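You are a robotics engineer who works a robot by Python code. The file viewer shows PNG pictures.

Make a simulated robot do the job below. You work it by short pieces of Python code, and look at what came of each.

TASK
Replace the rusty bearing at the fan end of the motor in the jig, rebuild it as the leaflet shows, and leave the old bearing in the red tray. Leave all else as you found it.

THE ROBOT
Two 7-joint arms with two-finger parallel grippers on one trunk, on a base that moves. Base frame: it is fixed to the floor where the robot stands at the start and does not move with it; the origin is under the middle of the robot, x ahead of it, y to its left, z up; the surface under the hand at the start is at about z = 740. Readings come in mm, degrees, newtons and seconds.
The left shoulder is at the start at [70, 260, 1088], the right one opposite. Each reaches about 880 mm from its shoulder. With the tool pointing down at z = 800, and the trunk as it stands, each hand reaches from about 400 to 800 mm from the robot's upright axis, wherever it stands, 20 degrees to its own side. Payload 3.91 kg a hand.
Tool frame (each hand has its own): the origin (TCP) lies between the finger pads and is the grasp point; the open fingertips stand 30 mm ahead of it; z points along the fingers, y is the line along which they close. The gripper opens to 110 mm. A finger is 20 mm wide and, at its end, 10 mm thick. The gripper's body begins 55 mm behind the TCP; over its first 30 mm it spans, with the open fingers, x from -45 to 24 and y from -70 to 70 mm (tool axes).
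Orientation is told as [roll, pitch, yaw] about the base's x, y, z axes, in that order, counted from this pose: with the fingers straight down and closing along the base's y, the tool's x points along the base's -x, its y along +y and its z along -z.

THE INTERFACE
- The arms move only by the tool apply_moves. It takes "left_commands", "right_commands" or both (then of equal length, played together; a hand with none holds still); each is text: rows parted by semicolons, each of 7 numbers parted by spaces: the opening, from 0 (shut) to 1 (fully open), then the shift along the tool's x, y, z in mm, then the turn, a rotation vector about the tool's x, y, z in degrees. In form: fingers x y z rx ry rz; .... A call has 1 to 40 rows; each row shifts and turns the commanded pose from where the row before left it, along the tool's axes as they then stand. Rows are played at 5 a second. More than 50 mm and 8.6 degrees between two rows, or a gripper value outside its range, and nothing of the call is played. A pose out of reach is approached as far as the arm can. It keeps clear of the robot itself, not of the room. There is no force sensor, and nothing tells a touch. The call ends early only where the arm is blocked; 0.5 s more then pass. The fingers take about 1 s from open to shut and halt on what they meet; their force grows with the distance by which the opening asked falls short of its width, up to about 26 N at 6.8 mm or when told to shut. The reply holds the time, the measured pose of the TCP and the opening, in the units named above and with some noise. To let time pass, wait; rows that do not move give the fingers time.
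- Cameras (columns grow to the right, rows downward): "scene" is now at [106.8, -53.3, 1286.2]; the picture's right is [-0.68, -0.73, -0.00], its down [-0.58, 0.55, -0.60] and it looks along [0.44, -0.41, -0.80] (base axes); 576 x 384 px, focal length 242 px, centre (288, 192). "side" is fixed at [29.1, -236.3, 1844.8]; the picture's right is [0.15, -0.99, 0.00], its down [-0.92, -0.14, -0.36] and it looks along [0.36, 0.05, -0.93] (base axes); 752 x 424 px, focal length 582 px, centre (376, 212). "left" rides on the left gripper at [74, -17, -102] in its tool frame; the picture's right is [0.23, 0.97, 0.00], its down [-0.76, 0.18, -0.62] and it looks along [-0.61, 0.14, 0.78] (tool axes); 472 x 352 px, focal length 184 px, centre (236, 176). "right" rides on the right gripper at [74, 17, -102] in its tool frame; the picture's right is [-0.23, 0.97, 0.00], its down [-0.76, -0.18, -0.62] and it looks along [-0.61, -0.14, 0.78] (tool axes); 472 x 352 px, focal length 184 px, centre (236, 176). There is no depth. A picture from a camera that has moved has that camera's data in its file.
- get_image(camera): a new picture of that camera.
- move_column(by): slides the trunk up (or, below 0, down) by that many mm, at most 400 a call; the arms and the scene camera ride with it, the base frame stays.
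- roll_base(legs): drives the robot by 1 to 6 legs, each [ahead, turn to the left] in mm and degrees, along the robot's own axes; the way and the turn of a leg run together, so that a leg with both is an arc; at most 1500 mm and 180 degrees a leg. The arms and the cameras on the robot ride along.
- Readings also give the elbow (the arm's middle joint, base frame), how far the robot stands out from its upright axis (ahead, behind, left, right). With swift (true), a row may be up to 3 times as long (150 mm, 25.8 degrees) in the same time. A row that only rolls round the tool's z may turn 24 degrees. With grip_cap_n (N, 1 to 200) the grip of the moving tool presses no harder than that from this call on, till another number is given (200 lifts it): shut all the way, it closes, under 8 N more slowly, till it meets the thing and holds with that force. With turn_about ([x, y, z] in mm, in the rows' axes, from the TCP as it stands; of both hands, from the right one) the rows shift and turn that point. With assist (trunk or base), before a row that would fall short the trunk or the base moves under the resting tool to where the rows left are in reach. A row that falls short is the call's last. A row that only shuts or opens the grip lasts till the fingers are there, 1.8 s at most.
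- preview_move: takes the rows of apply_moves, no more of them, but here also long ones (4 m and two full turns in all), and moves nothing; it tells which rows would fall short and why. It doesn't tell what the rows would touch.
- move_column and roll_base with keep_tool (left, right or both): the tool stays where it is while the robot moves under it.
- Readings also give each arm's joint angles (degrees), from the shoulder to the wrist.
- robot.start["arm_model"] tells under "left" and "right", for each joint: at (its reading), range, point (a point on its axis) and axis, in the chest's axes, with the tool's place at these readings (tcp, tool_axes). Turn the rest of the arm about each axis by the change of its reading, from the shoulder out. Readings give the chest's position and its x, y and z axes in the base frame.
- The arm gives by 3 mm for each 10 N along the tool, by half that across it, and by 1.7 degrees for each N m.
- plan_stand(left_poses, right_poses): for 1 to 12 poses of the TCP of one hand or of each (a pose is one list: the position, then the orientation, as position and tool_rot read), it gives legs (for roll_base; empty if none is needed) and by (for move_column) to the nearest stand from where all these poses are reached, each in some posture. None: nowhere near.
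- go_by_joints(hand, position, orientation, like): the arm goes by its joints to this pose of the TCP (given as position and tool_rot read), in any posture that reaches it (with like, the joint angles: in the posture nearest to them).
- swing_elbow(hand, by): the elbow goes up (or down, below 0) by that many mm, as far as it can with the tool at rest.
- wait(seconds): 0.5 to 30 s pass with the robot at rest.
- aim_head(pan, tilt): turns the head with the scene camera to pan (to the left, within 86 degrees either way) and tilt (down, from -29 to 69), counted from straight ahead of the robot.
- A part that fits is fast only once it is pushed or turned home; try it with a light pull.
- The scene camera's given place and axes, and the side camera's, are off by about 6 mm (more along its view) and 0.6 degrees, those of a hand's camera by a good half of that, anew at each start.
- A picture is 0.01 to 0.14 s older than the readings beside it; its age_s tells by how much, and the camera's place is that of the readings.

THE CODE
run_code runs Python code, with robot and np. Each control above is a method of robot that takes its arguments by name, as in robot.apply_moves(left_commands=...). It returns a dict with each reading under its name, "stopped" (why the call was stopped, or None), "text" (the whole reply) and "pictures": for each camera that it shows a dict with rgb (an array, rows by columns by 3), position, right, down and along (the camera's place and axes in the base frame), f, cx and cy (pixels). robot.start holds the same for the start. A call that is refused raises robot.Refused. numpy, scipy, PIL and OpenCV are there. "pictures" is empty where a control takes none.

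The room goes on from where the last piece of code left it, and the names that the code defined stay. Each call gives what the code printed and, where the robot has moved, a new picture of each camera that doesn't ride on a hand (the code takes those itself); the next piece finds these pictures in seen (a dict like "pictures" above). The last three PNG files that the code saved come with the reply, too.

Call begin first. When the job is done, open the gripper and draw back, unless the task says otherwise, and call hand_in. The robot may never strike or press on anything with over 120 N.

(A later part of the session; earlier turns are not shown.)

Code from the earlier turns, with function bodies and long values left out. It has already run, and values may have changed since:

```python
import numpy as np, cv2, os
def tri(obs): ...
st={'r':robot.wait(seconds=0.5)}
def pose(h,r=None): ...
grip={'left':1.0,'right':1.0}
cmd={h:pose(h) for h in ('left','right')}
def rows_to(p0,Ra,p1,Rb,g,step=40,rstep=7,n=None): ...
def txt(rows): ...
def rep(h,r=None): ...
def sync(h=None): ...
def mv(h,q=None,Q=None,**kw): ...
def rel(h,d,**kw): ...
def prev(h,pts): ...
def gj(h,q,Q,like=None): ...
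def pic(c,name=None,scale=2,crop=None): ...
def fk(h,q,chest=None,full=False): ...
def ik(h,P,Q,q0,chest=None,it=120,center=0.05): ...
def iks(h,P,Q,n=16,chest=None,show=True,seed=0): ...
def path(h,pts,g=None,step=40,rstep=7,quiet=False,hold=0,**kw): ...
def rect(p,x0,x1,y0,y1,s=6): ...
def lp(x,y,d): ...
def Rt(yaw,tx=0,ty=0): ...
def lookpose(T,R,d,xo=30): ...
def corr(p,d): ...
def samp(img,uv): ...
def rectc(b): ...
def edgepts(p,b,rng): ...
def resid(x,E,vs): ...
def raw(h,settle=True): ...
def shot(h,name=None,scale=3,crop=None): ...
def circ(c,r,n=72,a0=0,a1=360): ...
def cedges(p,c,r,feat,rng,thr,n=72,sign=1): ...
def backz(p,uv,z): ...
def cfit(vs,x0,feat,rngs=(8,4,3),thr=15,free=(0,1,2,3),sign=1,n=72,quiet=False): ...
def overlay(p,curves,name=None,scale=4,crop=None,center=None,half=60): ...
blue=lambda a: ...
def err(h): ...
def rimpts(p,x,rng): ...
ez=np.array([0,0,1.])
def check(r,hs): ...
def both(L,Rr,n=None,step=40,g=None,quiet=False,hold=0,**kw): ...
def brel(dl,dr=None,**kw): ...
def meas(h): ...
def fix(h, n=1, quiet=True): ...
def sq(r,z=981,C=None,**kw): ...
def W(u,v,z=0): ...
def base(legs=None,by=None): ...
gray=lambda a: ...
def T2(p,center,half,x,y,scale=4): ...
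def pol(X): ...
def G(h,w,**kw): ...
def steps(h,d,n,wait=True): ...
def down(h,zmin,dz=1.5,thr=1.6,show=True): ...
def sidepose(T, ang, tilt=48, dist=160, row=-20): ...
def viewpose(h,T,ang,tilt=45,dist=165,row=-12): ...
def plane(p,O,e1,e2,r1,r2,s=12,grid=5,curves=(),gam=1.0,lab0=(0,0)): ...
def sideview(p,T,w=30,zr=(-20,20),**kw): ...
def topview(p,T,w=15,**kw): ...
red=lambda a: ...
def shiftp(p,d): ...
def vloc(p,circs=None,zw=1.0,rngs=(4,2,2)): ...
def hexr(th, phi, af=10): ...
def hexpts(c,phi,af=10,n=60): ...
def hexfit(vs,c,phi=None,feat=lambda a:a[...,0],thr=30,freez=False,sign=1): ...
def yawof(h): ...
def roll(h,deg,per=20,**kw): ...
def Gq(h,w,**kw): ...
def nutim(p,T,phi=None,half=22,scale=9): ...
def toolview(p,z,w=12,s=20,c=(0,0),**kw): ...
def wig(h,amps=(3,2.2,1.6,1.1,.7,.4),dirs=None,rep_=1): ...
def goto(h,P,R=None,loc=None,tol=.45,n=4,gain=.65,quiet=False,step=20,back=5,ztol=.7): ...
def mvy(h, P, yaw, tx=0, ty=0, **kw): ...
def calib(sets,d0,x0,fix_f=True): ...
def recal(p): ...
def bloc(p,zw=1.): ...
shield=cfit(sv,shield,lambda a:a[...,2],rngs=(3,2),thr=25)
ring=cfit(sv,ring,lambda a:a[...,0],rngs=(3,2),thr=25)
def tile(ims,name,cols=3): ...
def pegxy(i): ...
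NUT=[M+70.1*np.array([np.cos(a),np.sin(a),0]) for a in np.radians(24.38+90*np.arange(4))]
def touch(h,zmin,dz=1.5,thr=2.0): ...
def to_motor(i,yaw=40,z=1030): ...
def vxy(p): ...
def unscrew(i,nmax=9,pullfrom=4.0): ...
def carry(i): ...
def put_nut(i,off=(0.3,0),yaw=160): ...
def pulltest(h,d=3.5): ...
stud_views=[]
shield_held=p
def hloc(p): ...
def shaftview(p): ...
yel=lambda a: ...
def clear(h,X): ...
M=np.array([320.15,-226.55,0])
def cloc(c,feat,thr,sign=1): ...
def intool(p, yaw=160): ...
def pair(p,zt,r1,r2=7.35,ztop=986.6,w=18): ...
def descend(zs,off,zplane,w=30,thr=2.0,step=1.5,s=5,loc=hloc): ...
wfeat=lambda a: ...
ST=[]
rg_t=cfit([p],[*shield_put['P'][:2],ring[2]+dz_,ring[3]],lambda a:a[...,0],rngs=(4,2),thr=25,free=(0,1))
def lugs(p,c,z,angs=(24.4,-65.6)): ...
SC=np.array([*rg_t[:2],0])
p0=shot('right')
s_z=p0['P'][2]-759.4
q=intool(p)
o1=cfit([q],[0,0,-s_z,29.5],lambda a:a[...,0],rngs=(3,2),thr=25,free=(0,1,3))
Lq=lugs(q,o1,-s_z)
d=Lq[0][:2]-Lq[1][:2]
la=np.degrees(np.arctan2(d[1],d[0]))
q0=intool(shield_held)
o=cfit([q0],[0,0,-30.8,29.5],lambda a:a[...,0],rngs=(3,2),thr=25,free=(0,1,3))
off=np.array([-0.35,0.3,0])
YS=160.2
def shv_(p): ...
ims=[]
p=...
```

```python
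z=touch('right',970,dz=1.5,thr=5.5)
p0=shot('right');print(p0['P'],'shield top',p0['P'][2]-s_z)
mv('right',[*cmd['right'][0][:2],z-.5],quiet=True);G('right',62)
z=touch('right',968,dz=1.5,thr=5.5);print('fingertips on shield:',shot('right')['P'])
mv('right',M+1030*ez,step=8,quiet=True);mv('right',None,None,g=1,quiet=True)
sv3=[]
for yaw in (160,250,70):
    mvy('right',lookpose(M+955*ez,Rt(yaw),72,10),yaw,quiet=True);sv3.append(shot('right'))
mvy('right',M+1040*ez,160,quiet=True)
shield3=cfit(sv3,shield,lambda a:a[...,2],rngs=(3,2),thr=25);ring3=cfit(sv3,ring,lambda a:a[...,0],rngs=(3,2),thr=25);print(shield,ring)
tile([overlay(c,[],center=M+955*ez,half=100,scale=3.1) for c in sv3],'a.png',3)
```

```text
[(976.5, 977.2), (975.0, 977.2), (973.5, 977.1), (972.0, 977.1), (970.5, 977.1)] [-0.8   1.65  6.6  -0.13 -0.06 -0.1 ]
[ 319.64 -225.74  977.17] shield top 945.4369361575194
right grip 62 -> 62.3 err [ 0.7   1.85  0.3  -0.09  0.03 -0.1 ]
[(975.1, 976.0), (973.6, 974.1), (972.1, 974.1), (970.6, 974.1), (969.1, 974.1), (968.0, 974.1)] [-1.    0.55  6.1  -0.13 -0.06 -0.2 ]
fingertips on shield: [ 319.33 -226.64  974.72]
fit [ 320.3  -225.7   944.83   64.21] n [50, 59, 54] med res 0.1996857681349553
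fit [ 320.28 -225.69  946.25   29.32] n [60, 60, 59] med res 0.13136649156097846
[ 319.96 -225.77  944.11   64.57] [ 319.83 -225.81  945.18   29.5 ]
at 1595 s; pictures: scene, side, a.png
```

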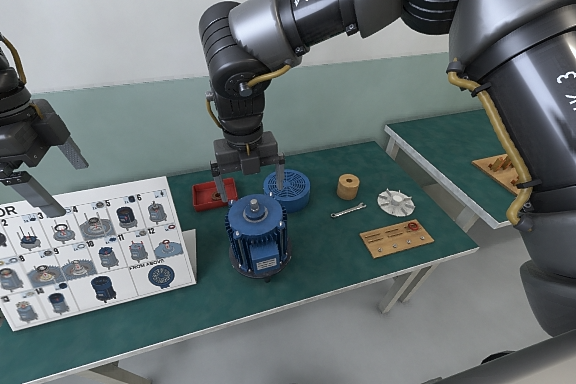

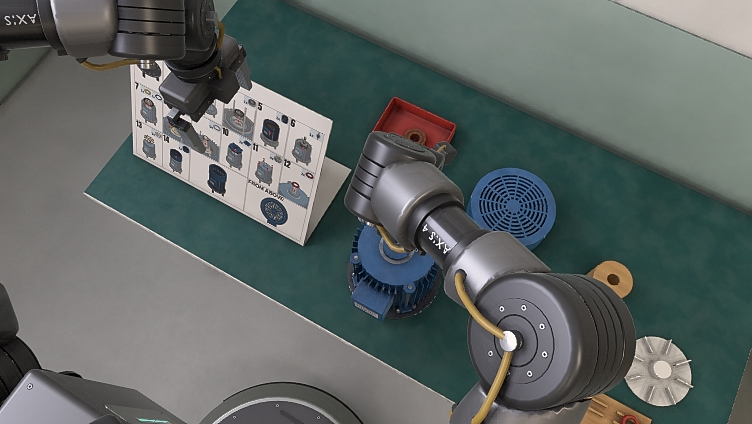

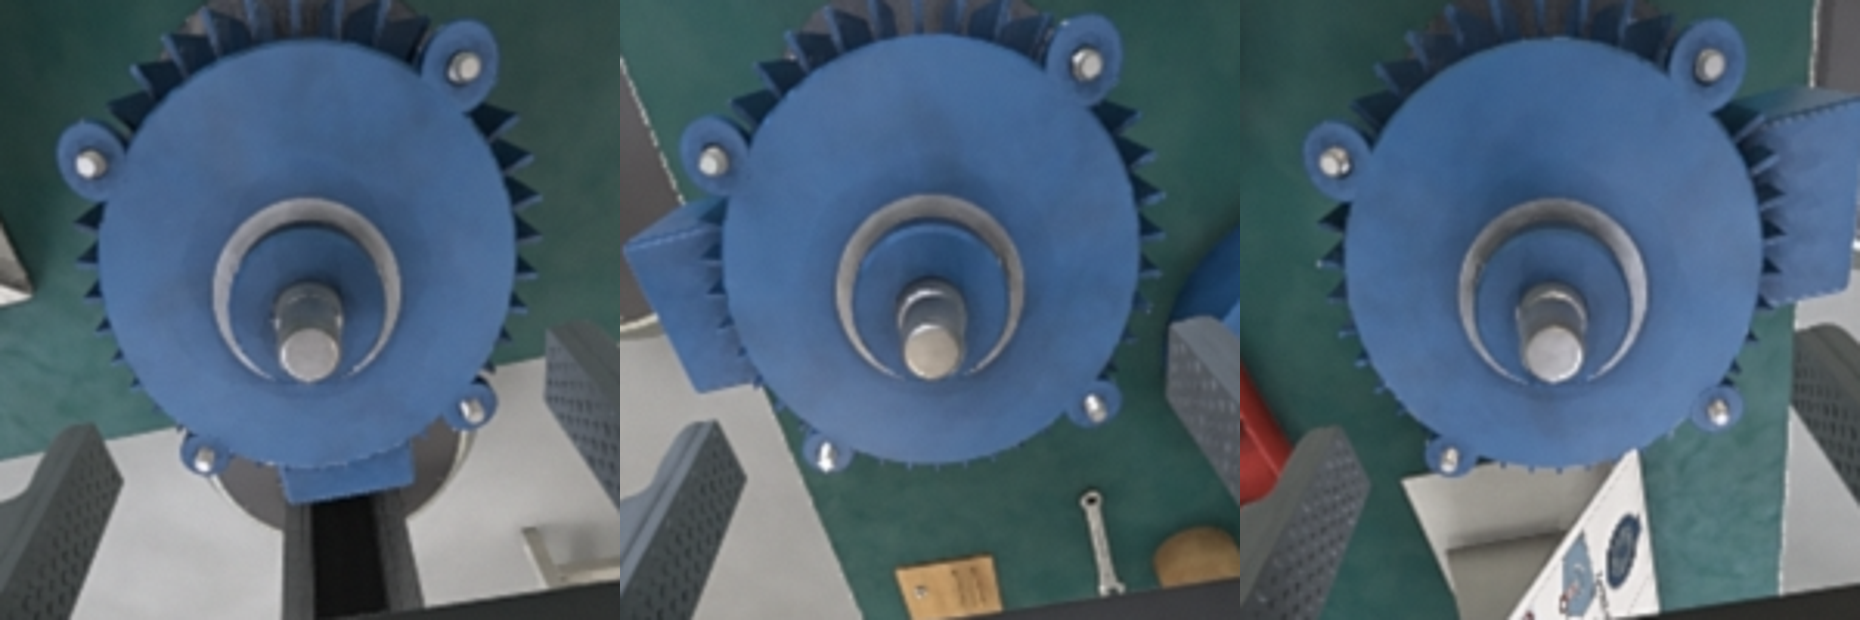

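```python
s3=[shiftp(p,vloc(p,zw=.3)[0]) for p in sv3];print([vloc(p,zw=.3)[0] for p in sv3])
for n in NUT:
    n0=n+952*ez;vs=sorted(s3,key=lambda p:np.linalg.norm(p['position']-n0))[:2]
    o=cfit(vs,[*n0,2.3],lambda a:a[...,0],rngs=(1.5,1.5),thr=8,free=(0,1,3),n=36,quiet=True)
    vs=sorted(stud_views,key=lambda p:np.linalg.norm(p['position']-n0))[:1]
    o2=cfit(vs,[*n0,2.3],lambda a:a[...,0],rngs=(1.5,1.5),thr=8,free=(0,1,3),n=36,quiet=True)
    print(o-[*n,0],o2-[*n,0])
tile([topview(v,n+952*ez,8,s=18,grid=2) for v in s3 for n in NUT],'b.png',4)
def get_nut(i):
    path('right',[([*cmd['right'][0][:2],1040],None),(W(330,-300,1040),None)],quiet=True,g=20/110)
    mvy('right',pegxy(i)+900*ez,160,quiet=True)
    mv('right',pegxy(i)+800*ez,quiet=True);p=shot('right')
    c,phi,af,res,n=hexfit([p],pegxy(i)+751*ez,feat=lambda a:a[...,2],thr=15);print('nut',c-pegxy(i),phi,af,res,n)
    yaw=160+((phi-90-160+30)%60-30);R=Rt(yaw)
    def nloc(q):
        c2=hexfit([q],c,phi,feat=lambda a:a[...,2],thr=15);return np.array([*(c-c2[0])[:2],0]),[c2[4]],c2[3]
    p1=goto('right',[*c[:2],783],R,loc=nloc,tol=.45,back=4)
    mv('right',[*c[:2],776.6],quiet=True,step=3);p2=shot('right')
    w=Gq('right',0);p3=shot('right')
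    rel('right',[0,0,12],step=3,quiet=True);rel('right',[0,0,45],quiet=True);p4=shot('right')
    zt=p3['P'][2]-751;print('w',w,p4['w'],'nut top in tool',zt,'yaw',yaw)
    tile([topview(p,pegxy(i)+751*ez,12,s=14,grid=2,curves=[hexpts(c,phi)]),toolview(p2,zt,s=14,grid=2),toolview(p3,zt,s=14,grid=2),toolview(p4,zt,s=14,grid=2)],'a.png',4)
    return zt
zt=get_nut(0)
```

```text
[array([-0.02, -0.45,  0.13]), array([-0.42,  0.4 ,  0.39]), array([-0.4 , -0.35,  0.06])]
[  0.33  -0.32 952.     2.23] [  0.32  -0.26 952.     2.12]
[ -0.17   0.04 952.     2.03] [ -0.02   0.28 952.     2.08]
[ -0.43  -0.35 952.     2.19] [ -0.49   0.11 952.     2.23]
[ -0.09  -0.9  952.     2.14] [ -0.19  -0.55 952.     2.12]
nut [ -1.77   0.01 751.  ] 5.001125986314556 10.350359906756537 0.13844027960341432 49
right at [ 124.78 -520.93  783.  ] err [0.39 0.28 0.34] [-0.03 -0.02 -0.11] it 4
w 9.3 9.3 nut top in tool 26.16285873469019 yaw 155.00112598631455
at 1614 s; pictures: scene, side, b.png, a.png
```

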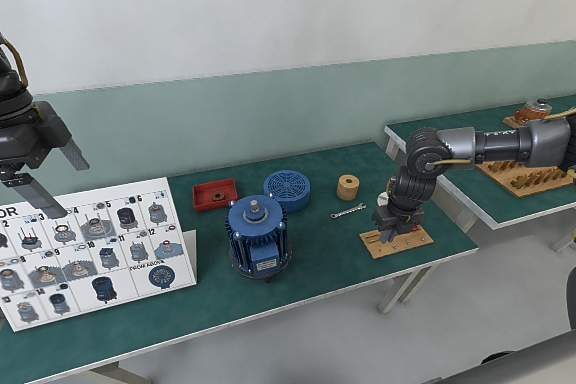

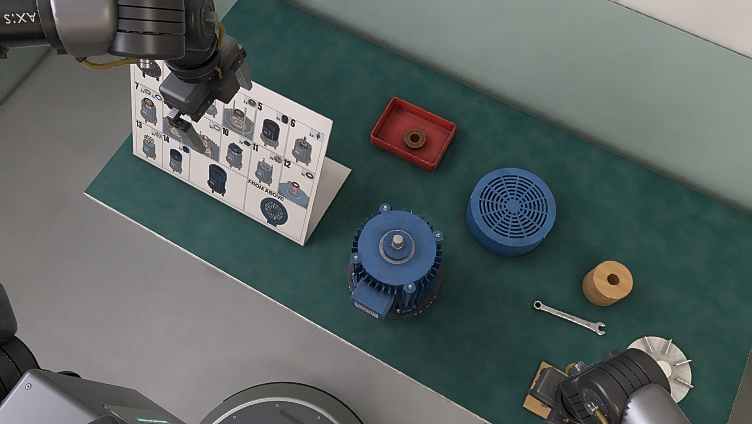

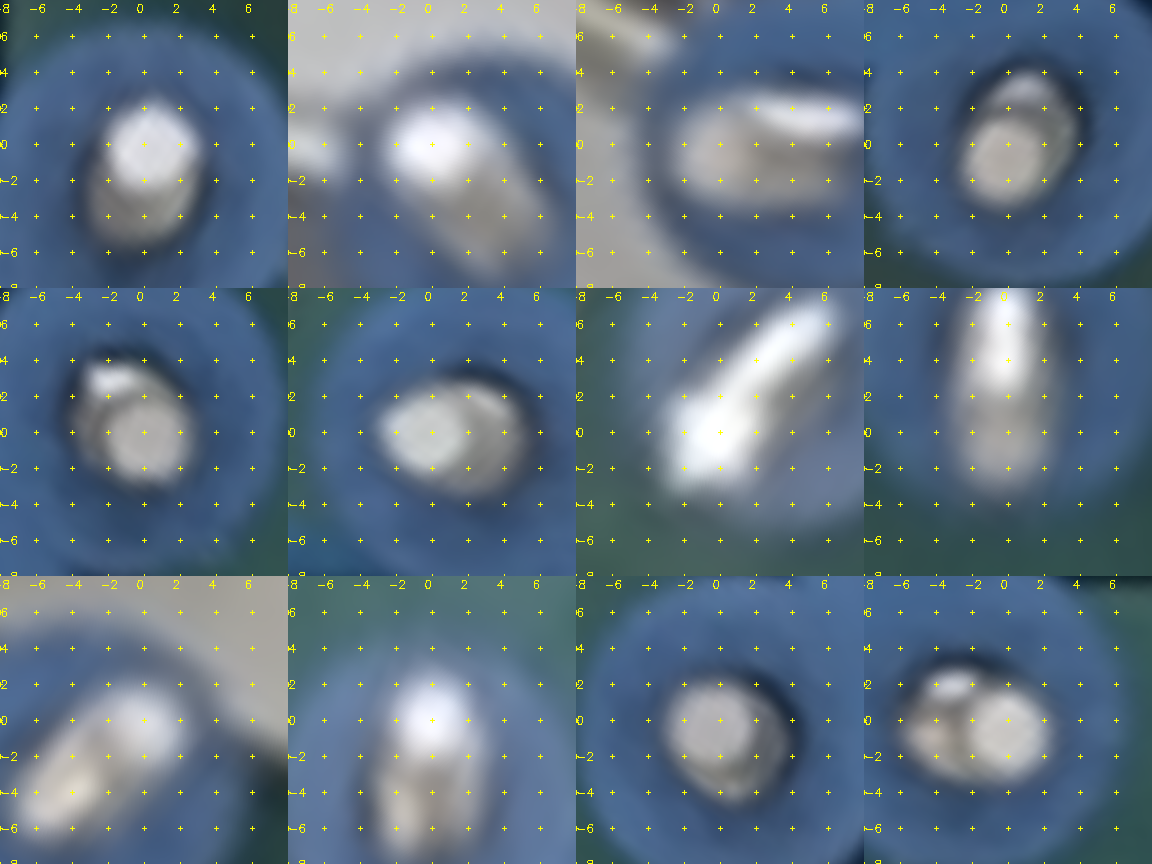

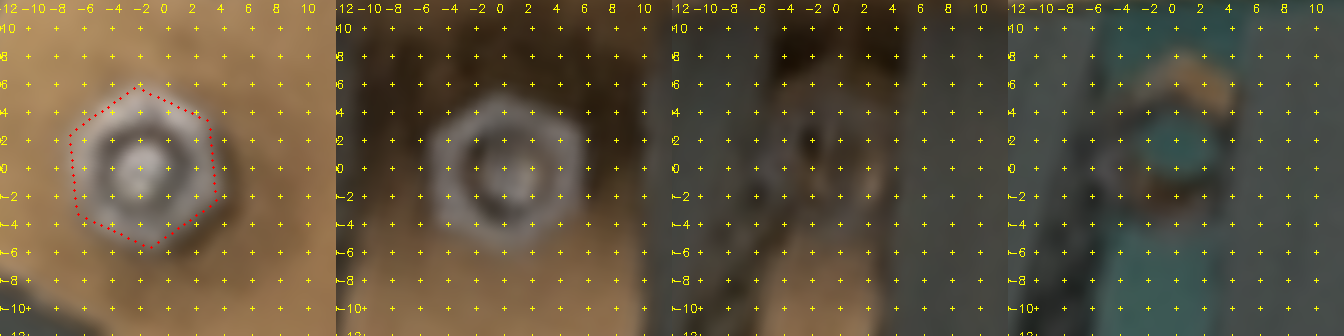

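```python
STUD=[n+[*o,0] for n,o in zip(NUT,[(0.3,-0.3),(-0.1,0.15),(-0.45,-0.15),(-0.1,-0.7)])]
def start_nut(i,zt,xo=0.0):
    h='right';R=Rt(310);T=STUD[i]-R@np.array([xo,0,0]);zb=zt+5
    path(h,[([*cmd[h][0][:2],900],None),(W(330,-300,1030),None)],quiet=True)
    mvy(h,T+1030*ez,310,quiet=True)
    p=goto(h,T+(952+zb+14)*ez,R,loc=vxy,tol=.6,n=2)
    ims=[topview(p,STUD[i]+952*ez,10,s=14,grid=2)]
    p=goto(h,T+(952+zb+2.5)*ez,R,loc=vxy,tol=.35,n=6,back=3);ims.append(toolview(p,zt,s=12,grid=2))
    mv(h,T+(950.3+zb-.3)*ez,quiet=True,step=1.2);p=shot(h);print('landing',p['P']+vxy(p)[0]-T-[0,0,zb]);ims.append(toolview(p,zt,s=12,grid=2))
    rel(h,[0,0,-1.8],quiet=True,step=1);p=shot(h);print('pressed',p['P']+vxy(p)[0]-T-[0,0,zb]);ims.append(toolview(p,zt,s=12,grid=2))
    tile(ims,'a.png',4)
start_nut(3,zt)
```

```text
right at [ 348.72 -290.3   997.16] err [-0.13  0.55 -0.64] [-0.    0.2   0.03] it 0
right at [ 348.72 -290.3   985.66] err [-0.23  0.26  0.52] [ 0.12 -0.19 -0.01] it 2
landing [  0.07   0.05 950.19]
pressed [  0.05   0.06 950.18]
at 1630 s; pictures: scene, side, a.png
```

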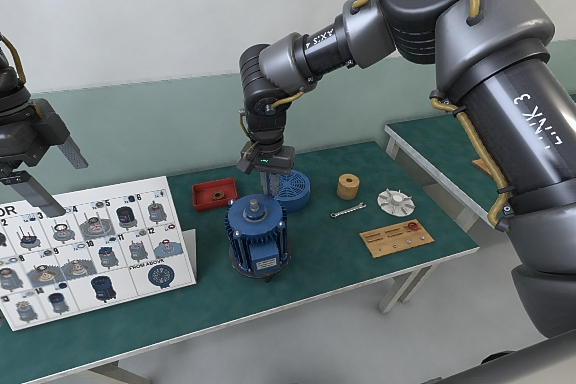

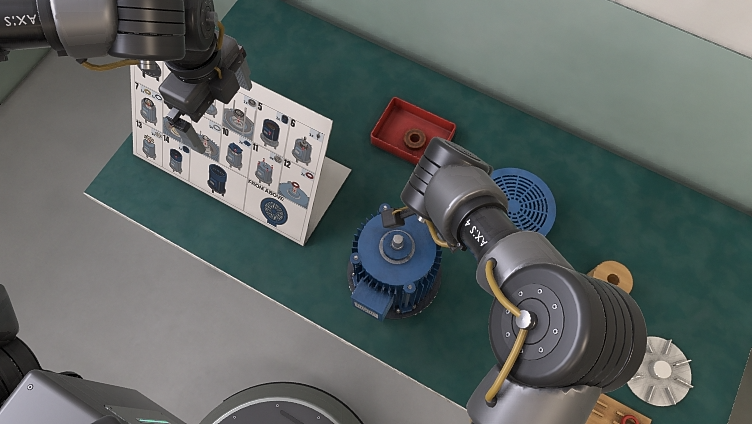

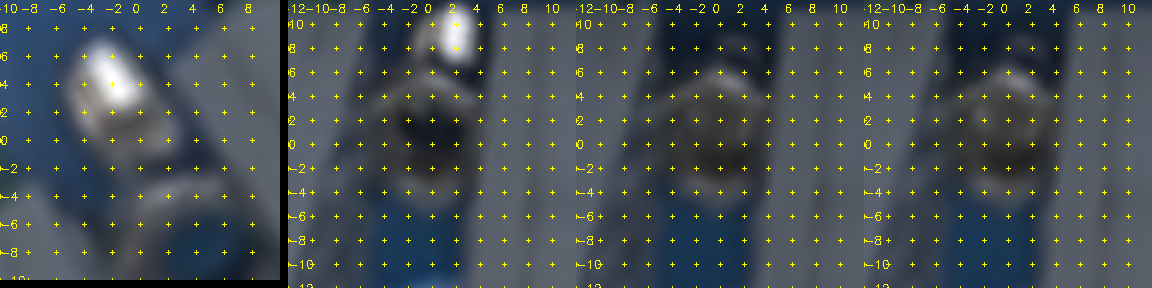

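```python
def first_turn(i,zt):
    h='right';zb=zt+5
    roll(h,-300,15);p=shot(h);print('after turn',p['P']+vxy(p)[0]-STUD[i]-[0,0,zb],p['w'])
    z0=pose(h)[0][2];c0=cmd[h][0].copy();mv(h,[*c0[:2],z0+3],quiet=True,step=1.5);st['r']=robot.wait(seconds=.5);dz=pose(h)[0][2]-z0;print('pull',dz,st['r']['right_width'])
    mv(h,[*c0[:2],z0-(0 if dz<1 else 1.5)],quiet=True,step=1.5)
    return dz<1
ok=first_turn(3,zt);print(ok)
tile([nutim(shot('right'),None)],'a.png')
```

```text
after turn [ -0.17   0.37 948.57] 9.3
pull 0.0 9.3
True
at 1637 s; pictures: scene, side, a.png
```

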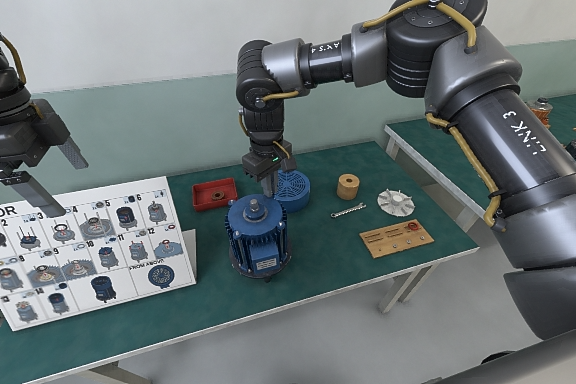

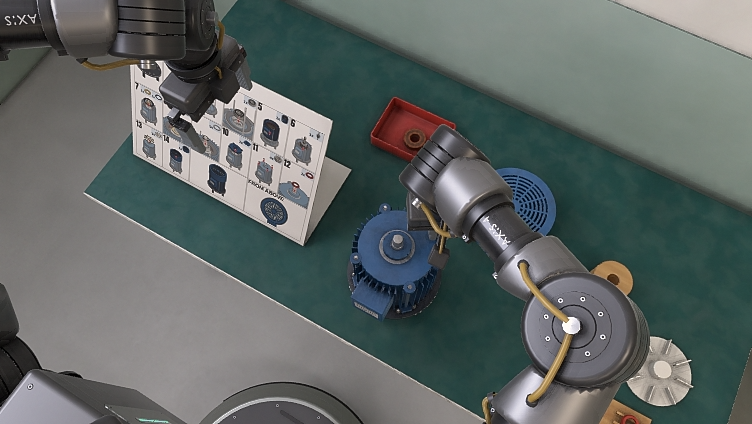

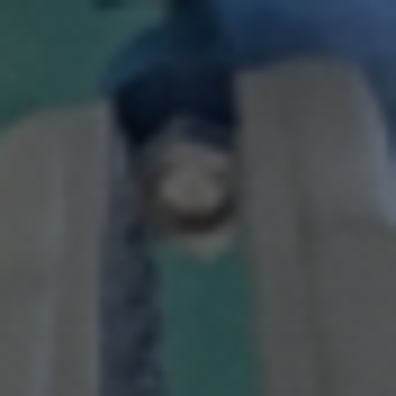

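```python
done={}
def screw(i,t0=300,nmax=8):
    h='right';t=t0;ims=[];seated=False
    for k in range(nmax):
        Gq(h,20);roll(h,310-round(yawof(h)),24)
        rem=5.2-t/360;z=976.1+max(0,rem-1.3)
        p=goto(h,STUD[i]+z*ez,None,loc=vxy,tol=.8,ztol=.7,n=3,quiet=True,back=4);ims.append(nutim(p,None));zz=p['P'][2]
        w=Gq(h,0);ws=[]
        if not 8.3<w<11.3: print('bad width',w);break
        if rem>1.5:
            roll(h,-150);rel(h,[0,0,-.6],quiet=True);roll(h,-150);t+=300;ws.append(st['r']['right_width'])
        else:
            for j in range(20):
                roll(h,-15);t+=15;ws.append(st['r']['right_width'])
                if ws[-1]>w+.45: seated=True;break
        print('turns %.2f'%(t/360),'z %.1f'%zz,w,ws,err(h))
        if seated: break
    done[i]=t;tile(ims+[nutim(shot(h),None)],'a.png',4);return seated
print(screw(3))
```

```text
turns 1.67 z 978.7 9.1 [9.1] [ 0.18  0.4   0.03 -0.36 -0.27 -0.2 ]
turns 2.50 z 978.3 9.0 [9.0] [ 0.98  1.8  -0.83 -0.13 -0.43 -0.  ]
turns 3.33 z 977.0 9.2 [9.2] [-0.82  0.8  -0.5  -0.21  0.06  0.2 ]
turns 4.17 z 977.2 9.1 [9.1] [ 2.08  2.3   1.03 -0.31  0.05  0.  ]
turns 5.00 z 975.8 9.4 [9.4, 9.4, 9.4, 9.4, 9.4, 9.4, 9.4, 9.4, 9.4, 9.4, 9.4, 9.4, 9.4, 9.4, 9.3, 9.4, 9.4, 9.4, 9.4, 9.4] [ 0.78  0.4  -1.    0.1   0.02  0.1 ]
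turns 5.33 z 976.5 9.3 [9.3, 9.3, 9.3, 9.3, 9.3, 9.4, 9.4, 10.1] [ 0.58  1.6   0.3   0.02 -0.1  -0.  ]
True
at 1715 s; pictures: scene, side, a.png
```

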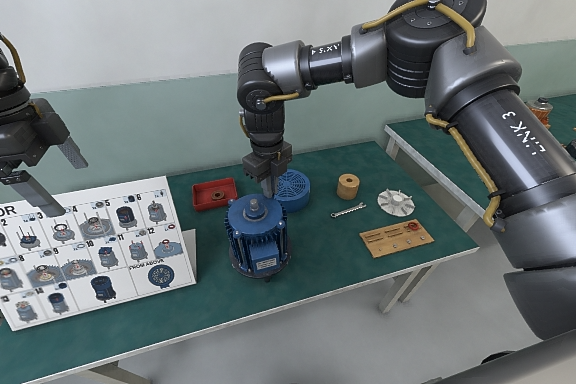

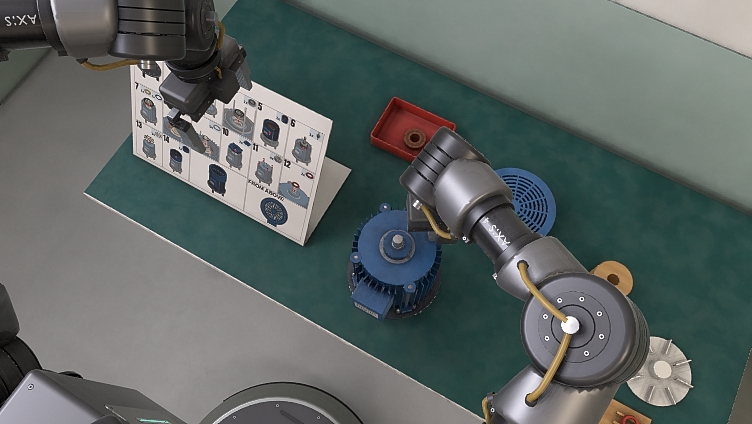

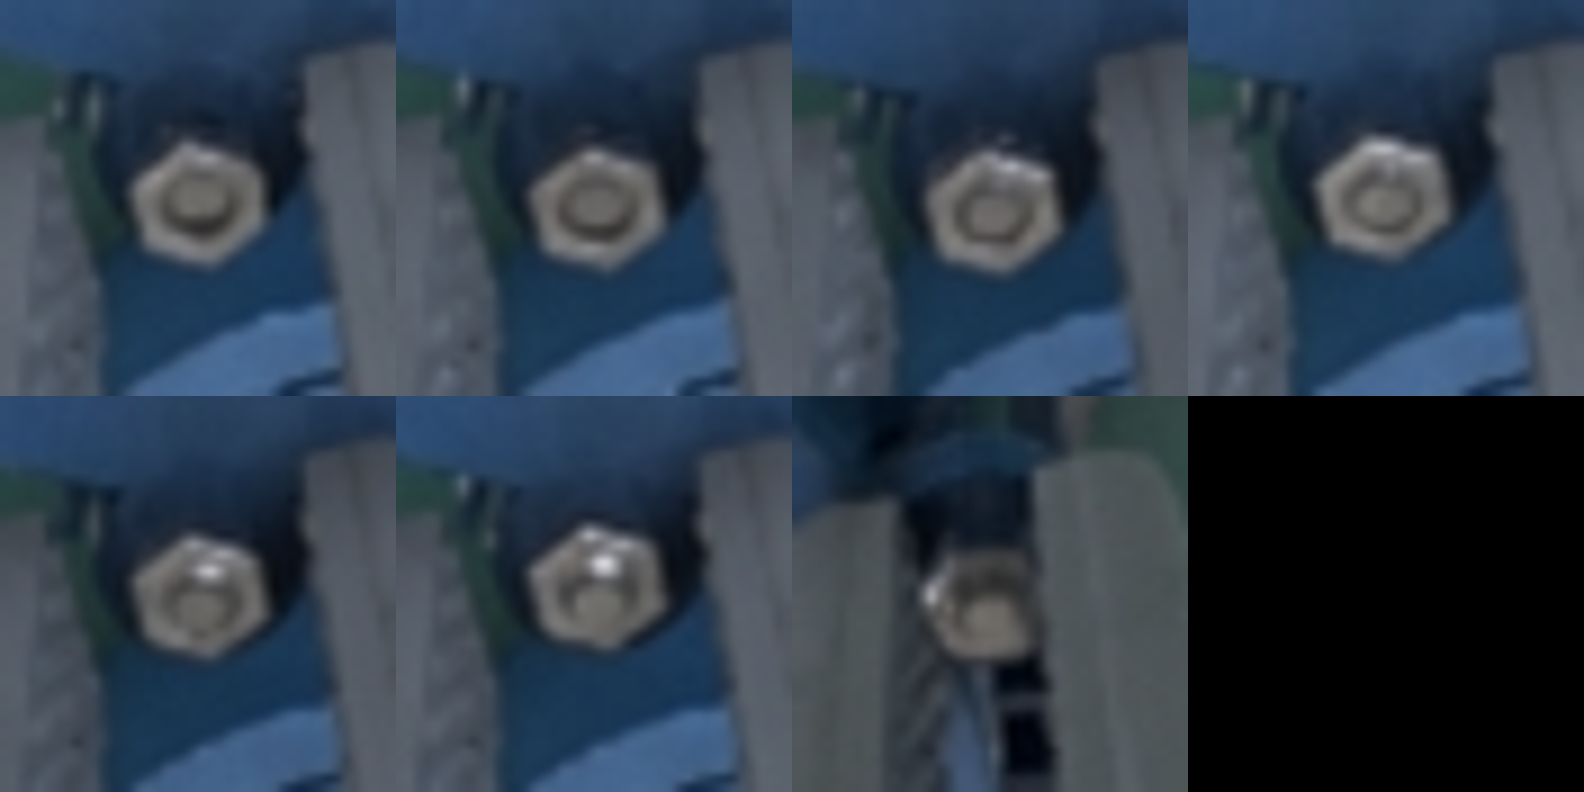

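```python
import inspect
print(pose('right'), grip)
```

```text
(array([ 349.3, -288.7,  976.4]), array([[ 0.98,  0.17,  0.  ],
       [ 0.17, -0.98, -0.  ],
       [ 0.  ,  0.  , -1.  ]])) {'left': 1, 'right': 0.0}
at 1715 s; pictures: none, as the robot has not moved
```

```python
print(Gq('right',20));rel('right',[0,0,30],quiet=True);p=shot('right');im0=nutim(p,None)
zt=get_nut(1)
```

```text
20.1
nut [ -1.13  -0.08 751.  ] 10.992716851299658 10.309309276058736 0.12096312819556321 49
right at [ 107.5  -568.22  783.  ] err [ 0.19  0.14 -0.  ] [ 0.03 -0.07 -0.08] it 2
w 9.2 9.2 nut top in tool 25.5839059540765 yaw 160.99271685129966
at 1732 s; pictures: scene, side, a.png
```

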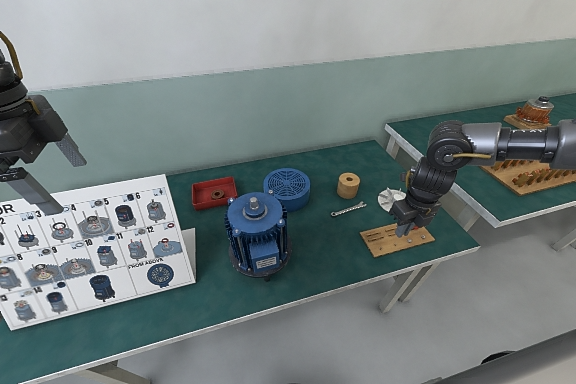

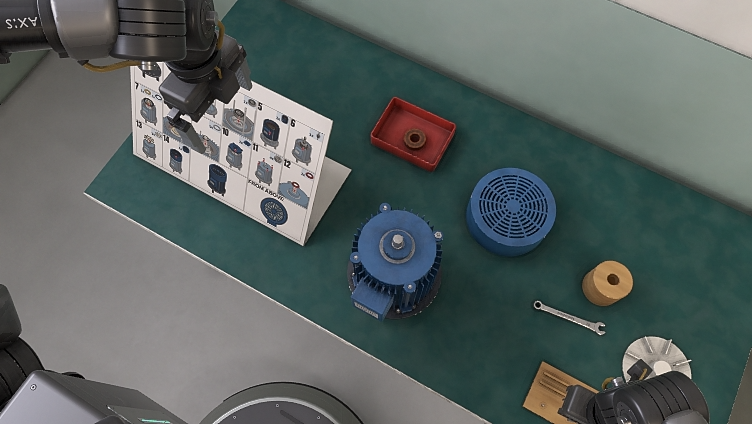

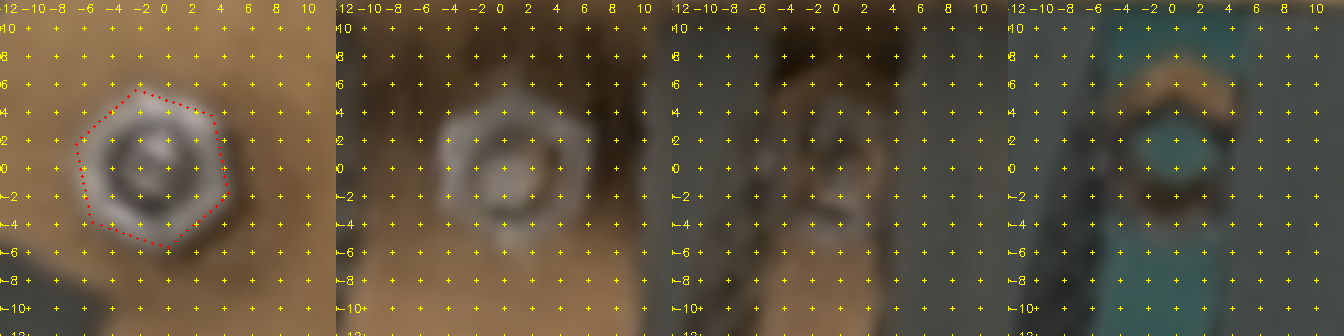

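```python
start_nut(1,zt)
```

```text
right at [ 290.84 -161.75  996.58] err [-0.42  0.37 -0.22] [-0.37  0.01 -0.13] it 1
right at [ 290.84 -161.75  985.08] err [ 0.35 -0.13 -0.08] [-0.02 -0.01 -0.18] it 6
landing [ -0.47   0.74 951.37]
pressed [ -0.64   1.08 951.31]
at 1753 s; pictures: scene, side, a.png
```

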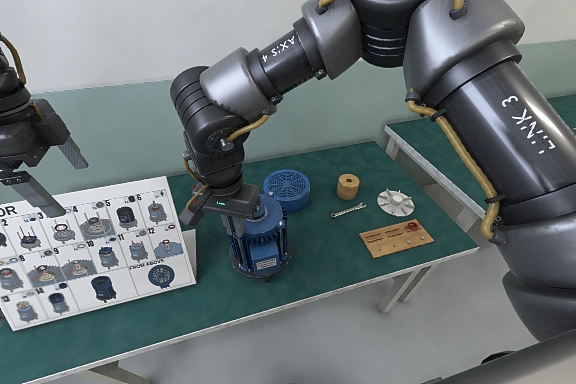

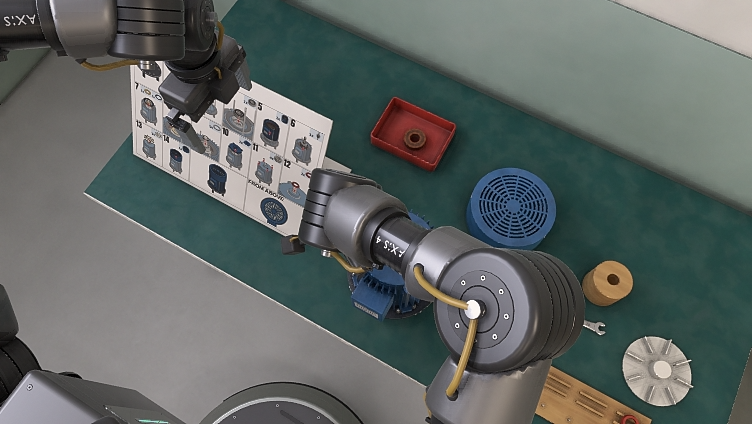

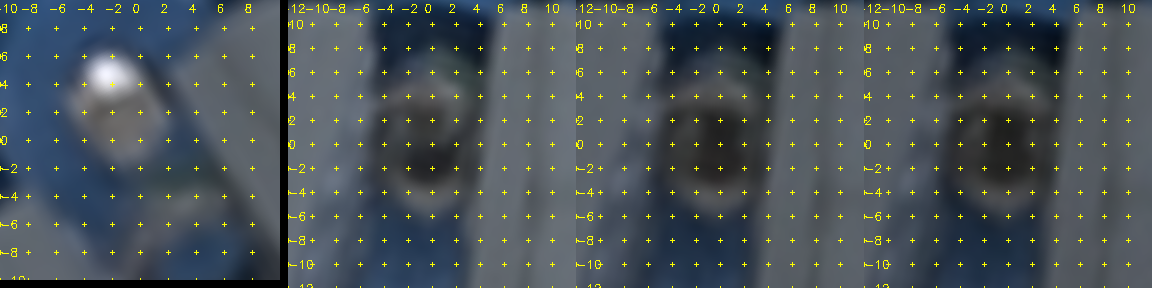

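```python
print(np.array(NUT),np.array(STUD),zt)
h='right';rel(h,[0,0,8],quiet=True,step=3)
ims=[];vs=[]
for yaw in (310,220,130,40):
    mvy(h,STUD[1]+1003*ez,yaw,quiet=True);p=shot(h);d=vxy(p);print(yaw,d);p=shiftp(p,d[0]);vs.append(p)
    ims.append(topview(p,STUD[1]+952*ez,10,s=14,grid=2,curves=[circ(STUD[1]+952*ez,3)]))
tile(ims,'a.png',4)
```

```text
[[ 383.73 -196.81    0.  ]
 [ 290.94 -161.9     0.  ]
 [ 256.03 -254.69    0.  ]
 [ 348.82 -289.6     0.  ]] [[ 384.03 -197.11    0.  ]
 [ 290.84 -161.75    0.  ]
 [ 255.58 -254.84    0.  ]
 [ 348.72 -290.3     0.  ]] 25.5839059540765
310 (array([-0.54,  2.12, -1.21]), [58, 8], np.float64(0.17722291533530665))
220 (array([ 0.51,  1.73, -1.24]), [82, 80], np.float64(0.1665275881310535))
130 (array([-0.96,  0.37, -1.55]), [42, 77], np.float64(0.09496938871975225))
40 (array([-1.93,  0.38, -1.54]), [86, 81], np.float64(0.22697352787513836))
at 1766 s; pictures: scene, side, a.png
```

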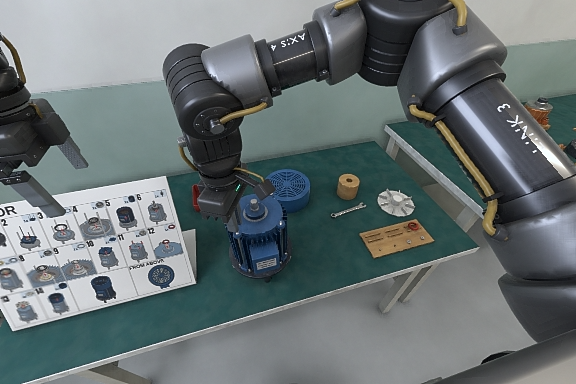

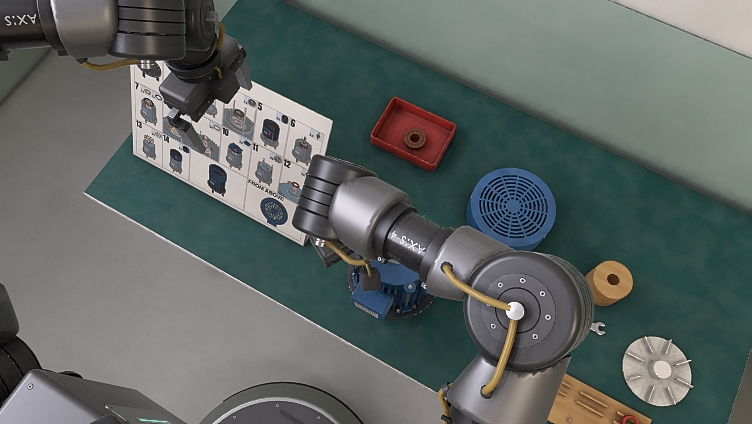

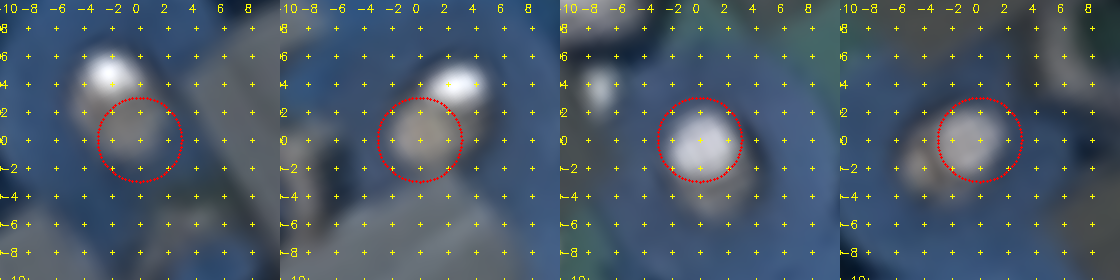

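```python
h='right';zb=zt+5
mvy(h,STUD[1]+1003*ez,220,quiet=True)
p=goto(h,STUD[1]+(952+zb+3)*ez,Rt(220),loc=vxy,tol=.4,n=4,back=3);print(vxy(p),p['P']-STUD[1]-zb*ez)
ims=[toolview(p,zt,s=12,grid=2)]
for z in (952.5,951,949.8,948.6):
    mv(h,STUD[1]+(z+zb)*ez+np.r_[(cmd[h][0]-STUD[1])[:2],0],quiet=True,step=1);p=shot(h);print(z,'raw',p['P']-STUD[1]-zb*ez,'d',vxy(p)[0]);ims.append(toolview(p,zt,s=12,grid=2))
tile(ims,'a.png',5)
```

```text
right at [ 290.84 -161.75  985.58] err [-0.08 -0.07  0.56] [ 0.18  0.37 -0.02] it 4
(array([-0., -0., -0.]), [80, 78], np.float64(0.15422460590753317)) [ -0.08  -0.07 955.56]
952.5 raw [  0.8   -1.78 954.75] d [ 0.13  1.61 -2.07]
951 raw [  1.81  -1.22 952.4 ] d [-0.58  1.26 -0.51]
949.8 raw [  1.57  -1.48 951.96] d [-0.16  1.48 -1.57]
948.6 raw [ -0.08  -1.75 950.36] d [ 0.47  1.75 -1.17]
at 1782 s; pictures: scene, side, a.png
```

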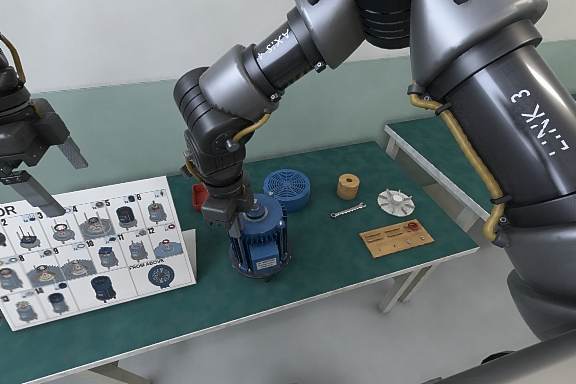

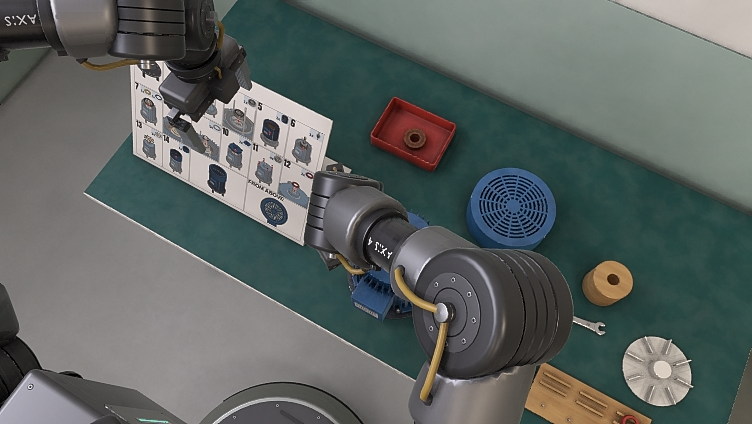

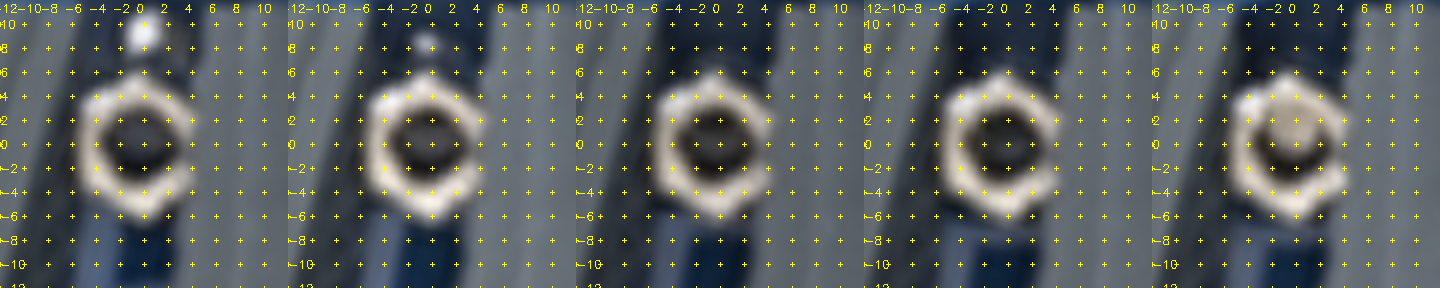

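```python
p=shot(h);print('raw',p['P']-STUD[1]-zb*ez,'d',vxy(p)[0]);ims=[toolview(p,zt,s=12,grid=2)]
roll(h,90,15);p=shot(h);print('raw',p['P']-STUD[1]-zb*ez,'d',vxy(p)[0],err(h));ims.append(toolview(p,zt,s=12,grid=2))
ok=first_turn(1,zt);print(ok);p=shot(h);ims.append(toolview(p,zt,s=12,grid=2));tile(ims,'a.png',4)
```

```text
raw [ -0.09  -1.75 950.27] d [ 0.46  1.75 -1.07]
raw [  0.38  -1.75 949.9 ] d [ 0.02  0.8  -0.01] [ 0.16 -1.15  1.32  0.    0.   -0.2 ]
after turn [ -0.91   0.43 948.3 ] 10.4
pull 0.10000000000002274 10.4
True
at 1792 s; pictures: scene, side, a.png
```

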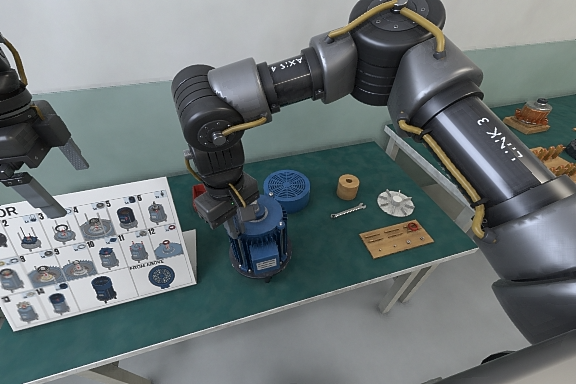

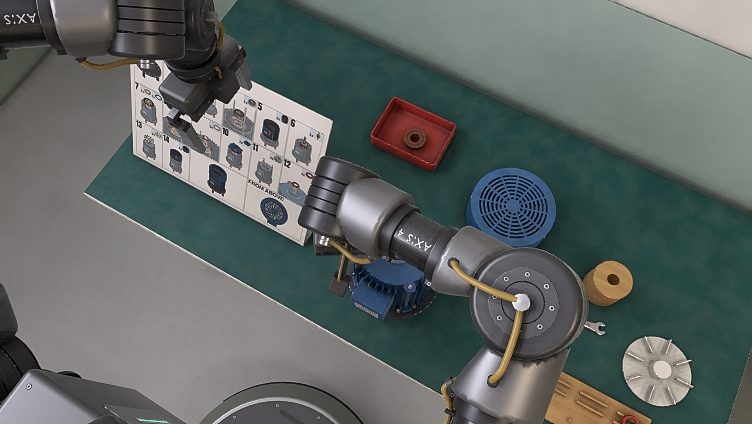

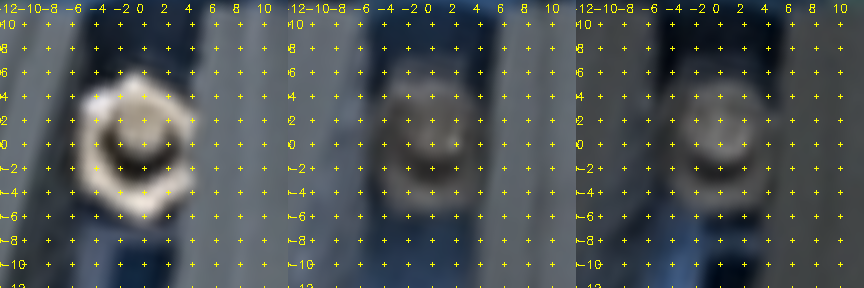

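```python
print(screw(1))
```

```text
turns 1.67 z 979.1 10.0 [9.2] [ 1.16 -0.45  1.53  0.36  0.27 -0.3 ]
turns 2.50 z 978.5 9.2 [9.2] [ 0.46 -1.35  2.57 -0.26 -0.25 -0.2 ]
turns 3.33 z 977.1 9.1 [9.1] [ 1.06  0.05  0.7  -0.08 -0.12  0.1 ]
turns 4.17 z 976.7 9.3 [9.3] [ 0.66 -1.35  0.33  0.15 -0.28 -0.3 ]
turns 5.00 z 976.5 9.0 [9.0, 9.0, 9.0, 9.0, 9.0, 9.0, 9.0, 9.0, 9.0, 8.9, 9.0, 9.0, 9.0, 9.0, 9.0, 9.0, 9.0, 9.0, 9.0, 9.0] [ 0.66 -1.25  0.2   0.38  0.17  0.2 ]
turns 5.21 z 975.8 9.0 [9.0, 9.0, 9.0, 9.1, 9.5] [-0.14 -2.05  1.5   0.06  0.08  0.4 ]
True
at 1867 s; pictures: scene, side, a.png
```

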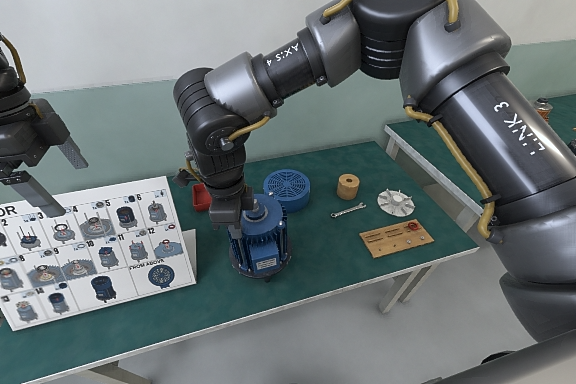

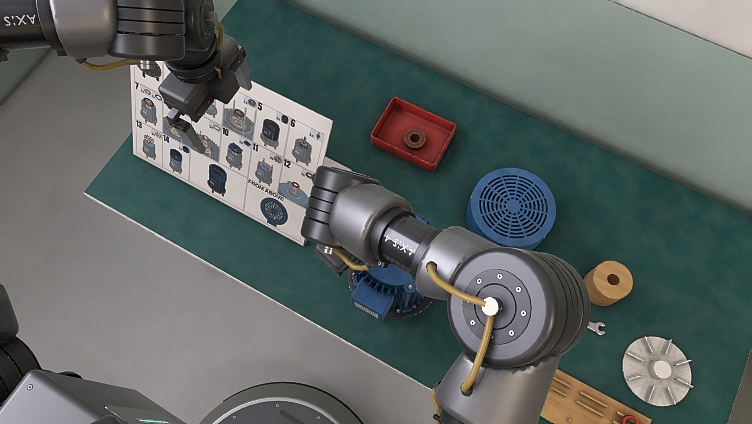

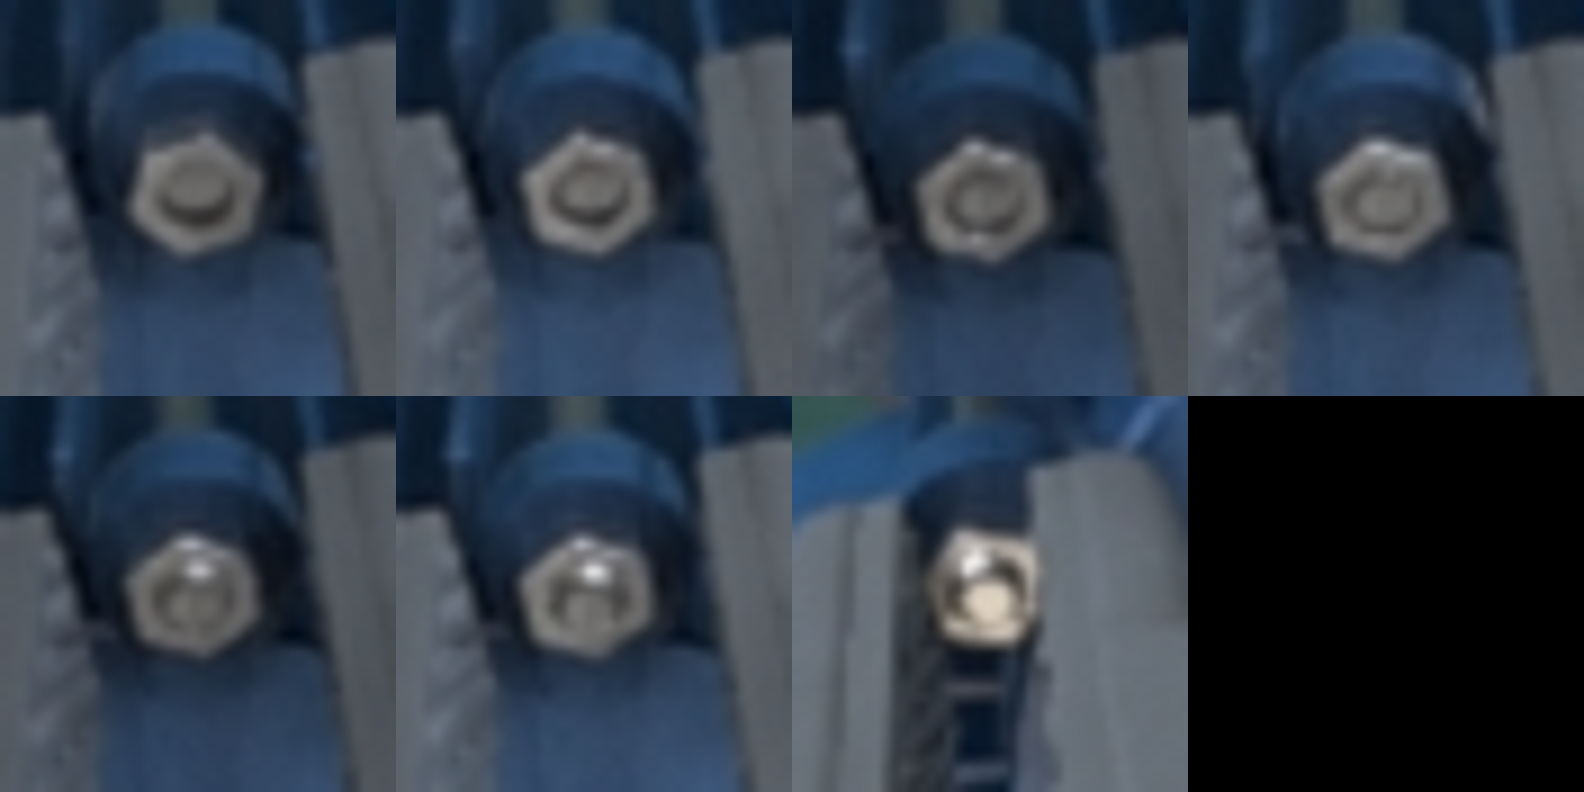

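```python
print(Gq('right',20));rel('right',[0,0,30],quiet=True)
zt=get_nut(2)
```

```text
19.3
nut [  0.7    0.23 751.  ] 4.1457327379709765 10.315141806567697 0.1093254230042362 49
right at [  91.36 -615.43  783.  ] err [ 0.   -0.9   0.24] [ 0.04 -0.1  -0.22] it 4
w 9.1 9.1 nut top in tool 25.53173806206746 yaw 154.14573273797097
at 1887 s; pictures: scene, side, a.png
```

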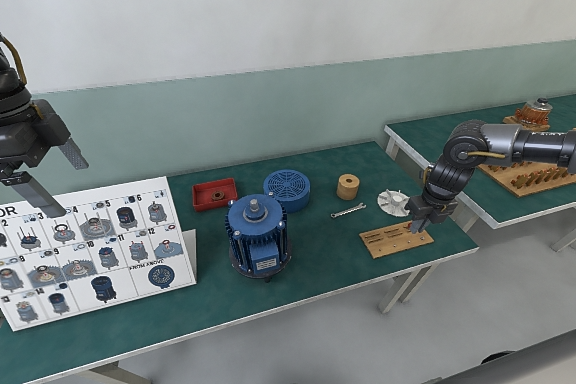

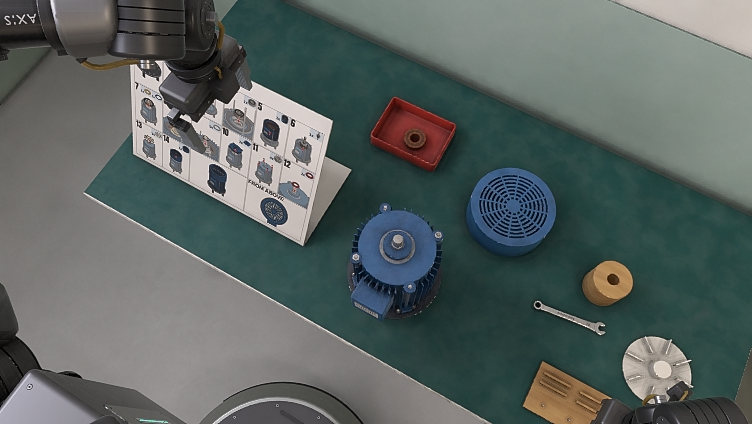

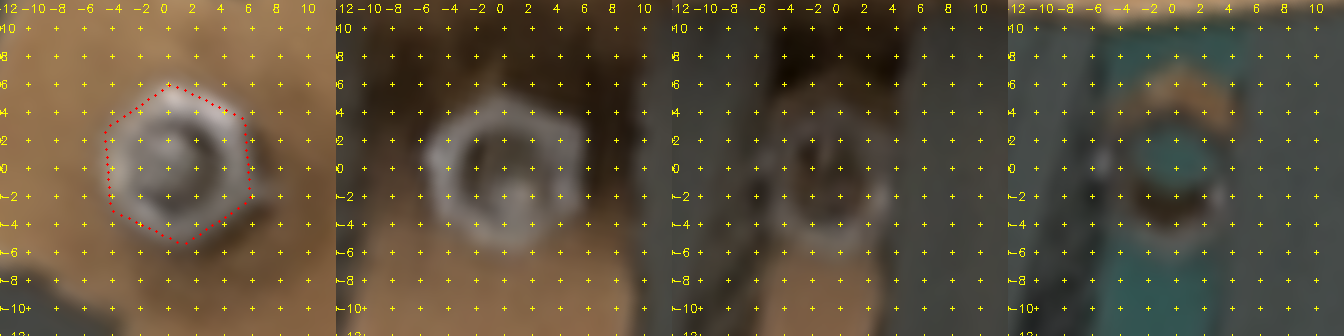

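```python
start_nut(0,zt)
```

```text
right at [ 384.03 -197.11  996.53] err [ 0.41 -0.15 -0.47] [-0.19  0.14 -0.3 ] it 1
right at [ 384.03 -197.11  985.03] err [0.13 0.09 0.41] [-0.23  0.07 -0.32] it 3
landing [  0.13  -0.39 950.31]
pressed [ -0.01  -0.22 949.11]
at 1905 s; pictures: scene, side, a.png
```

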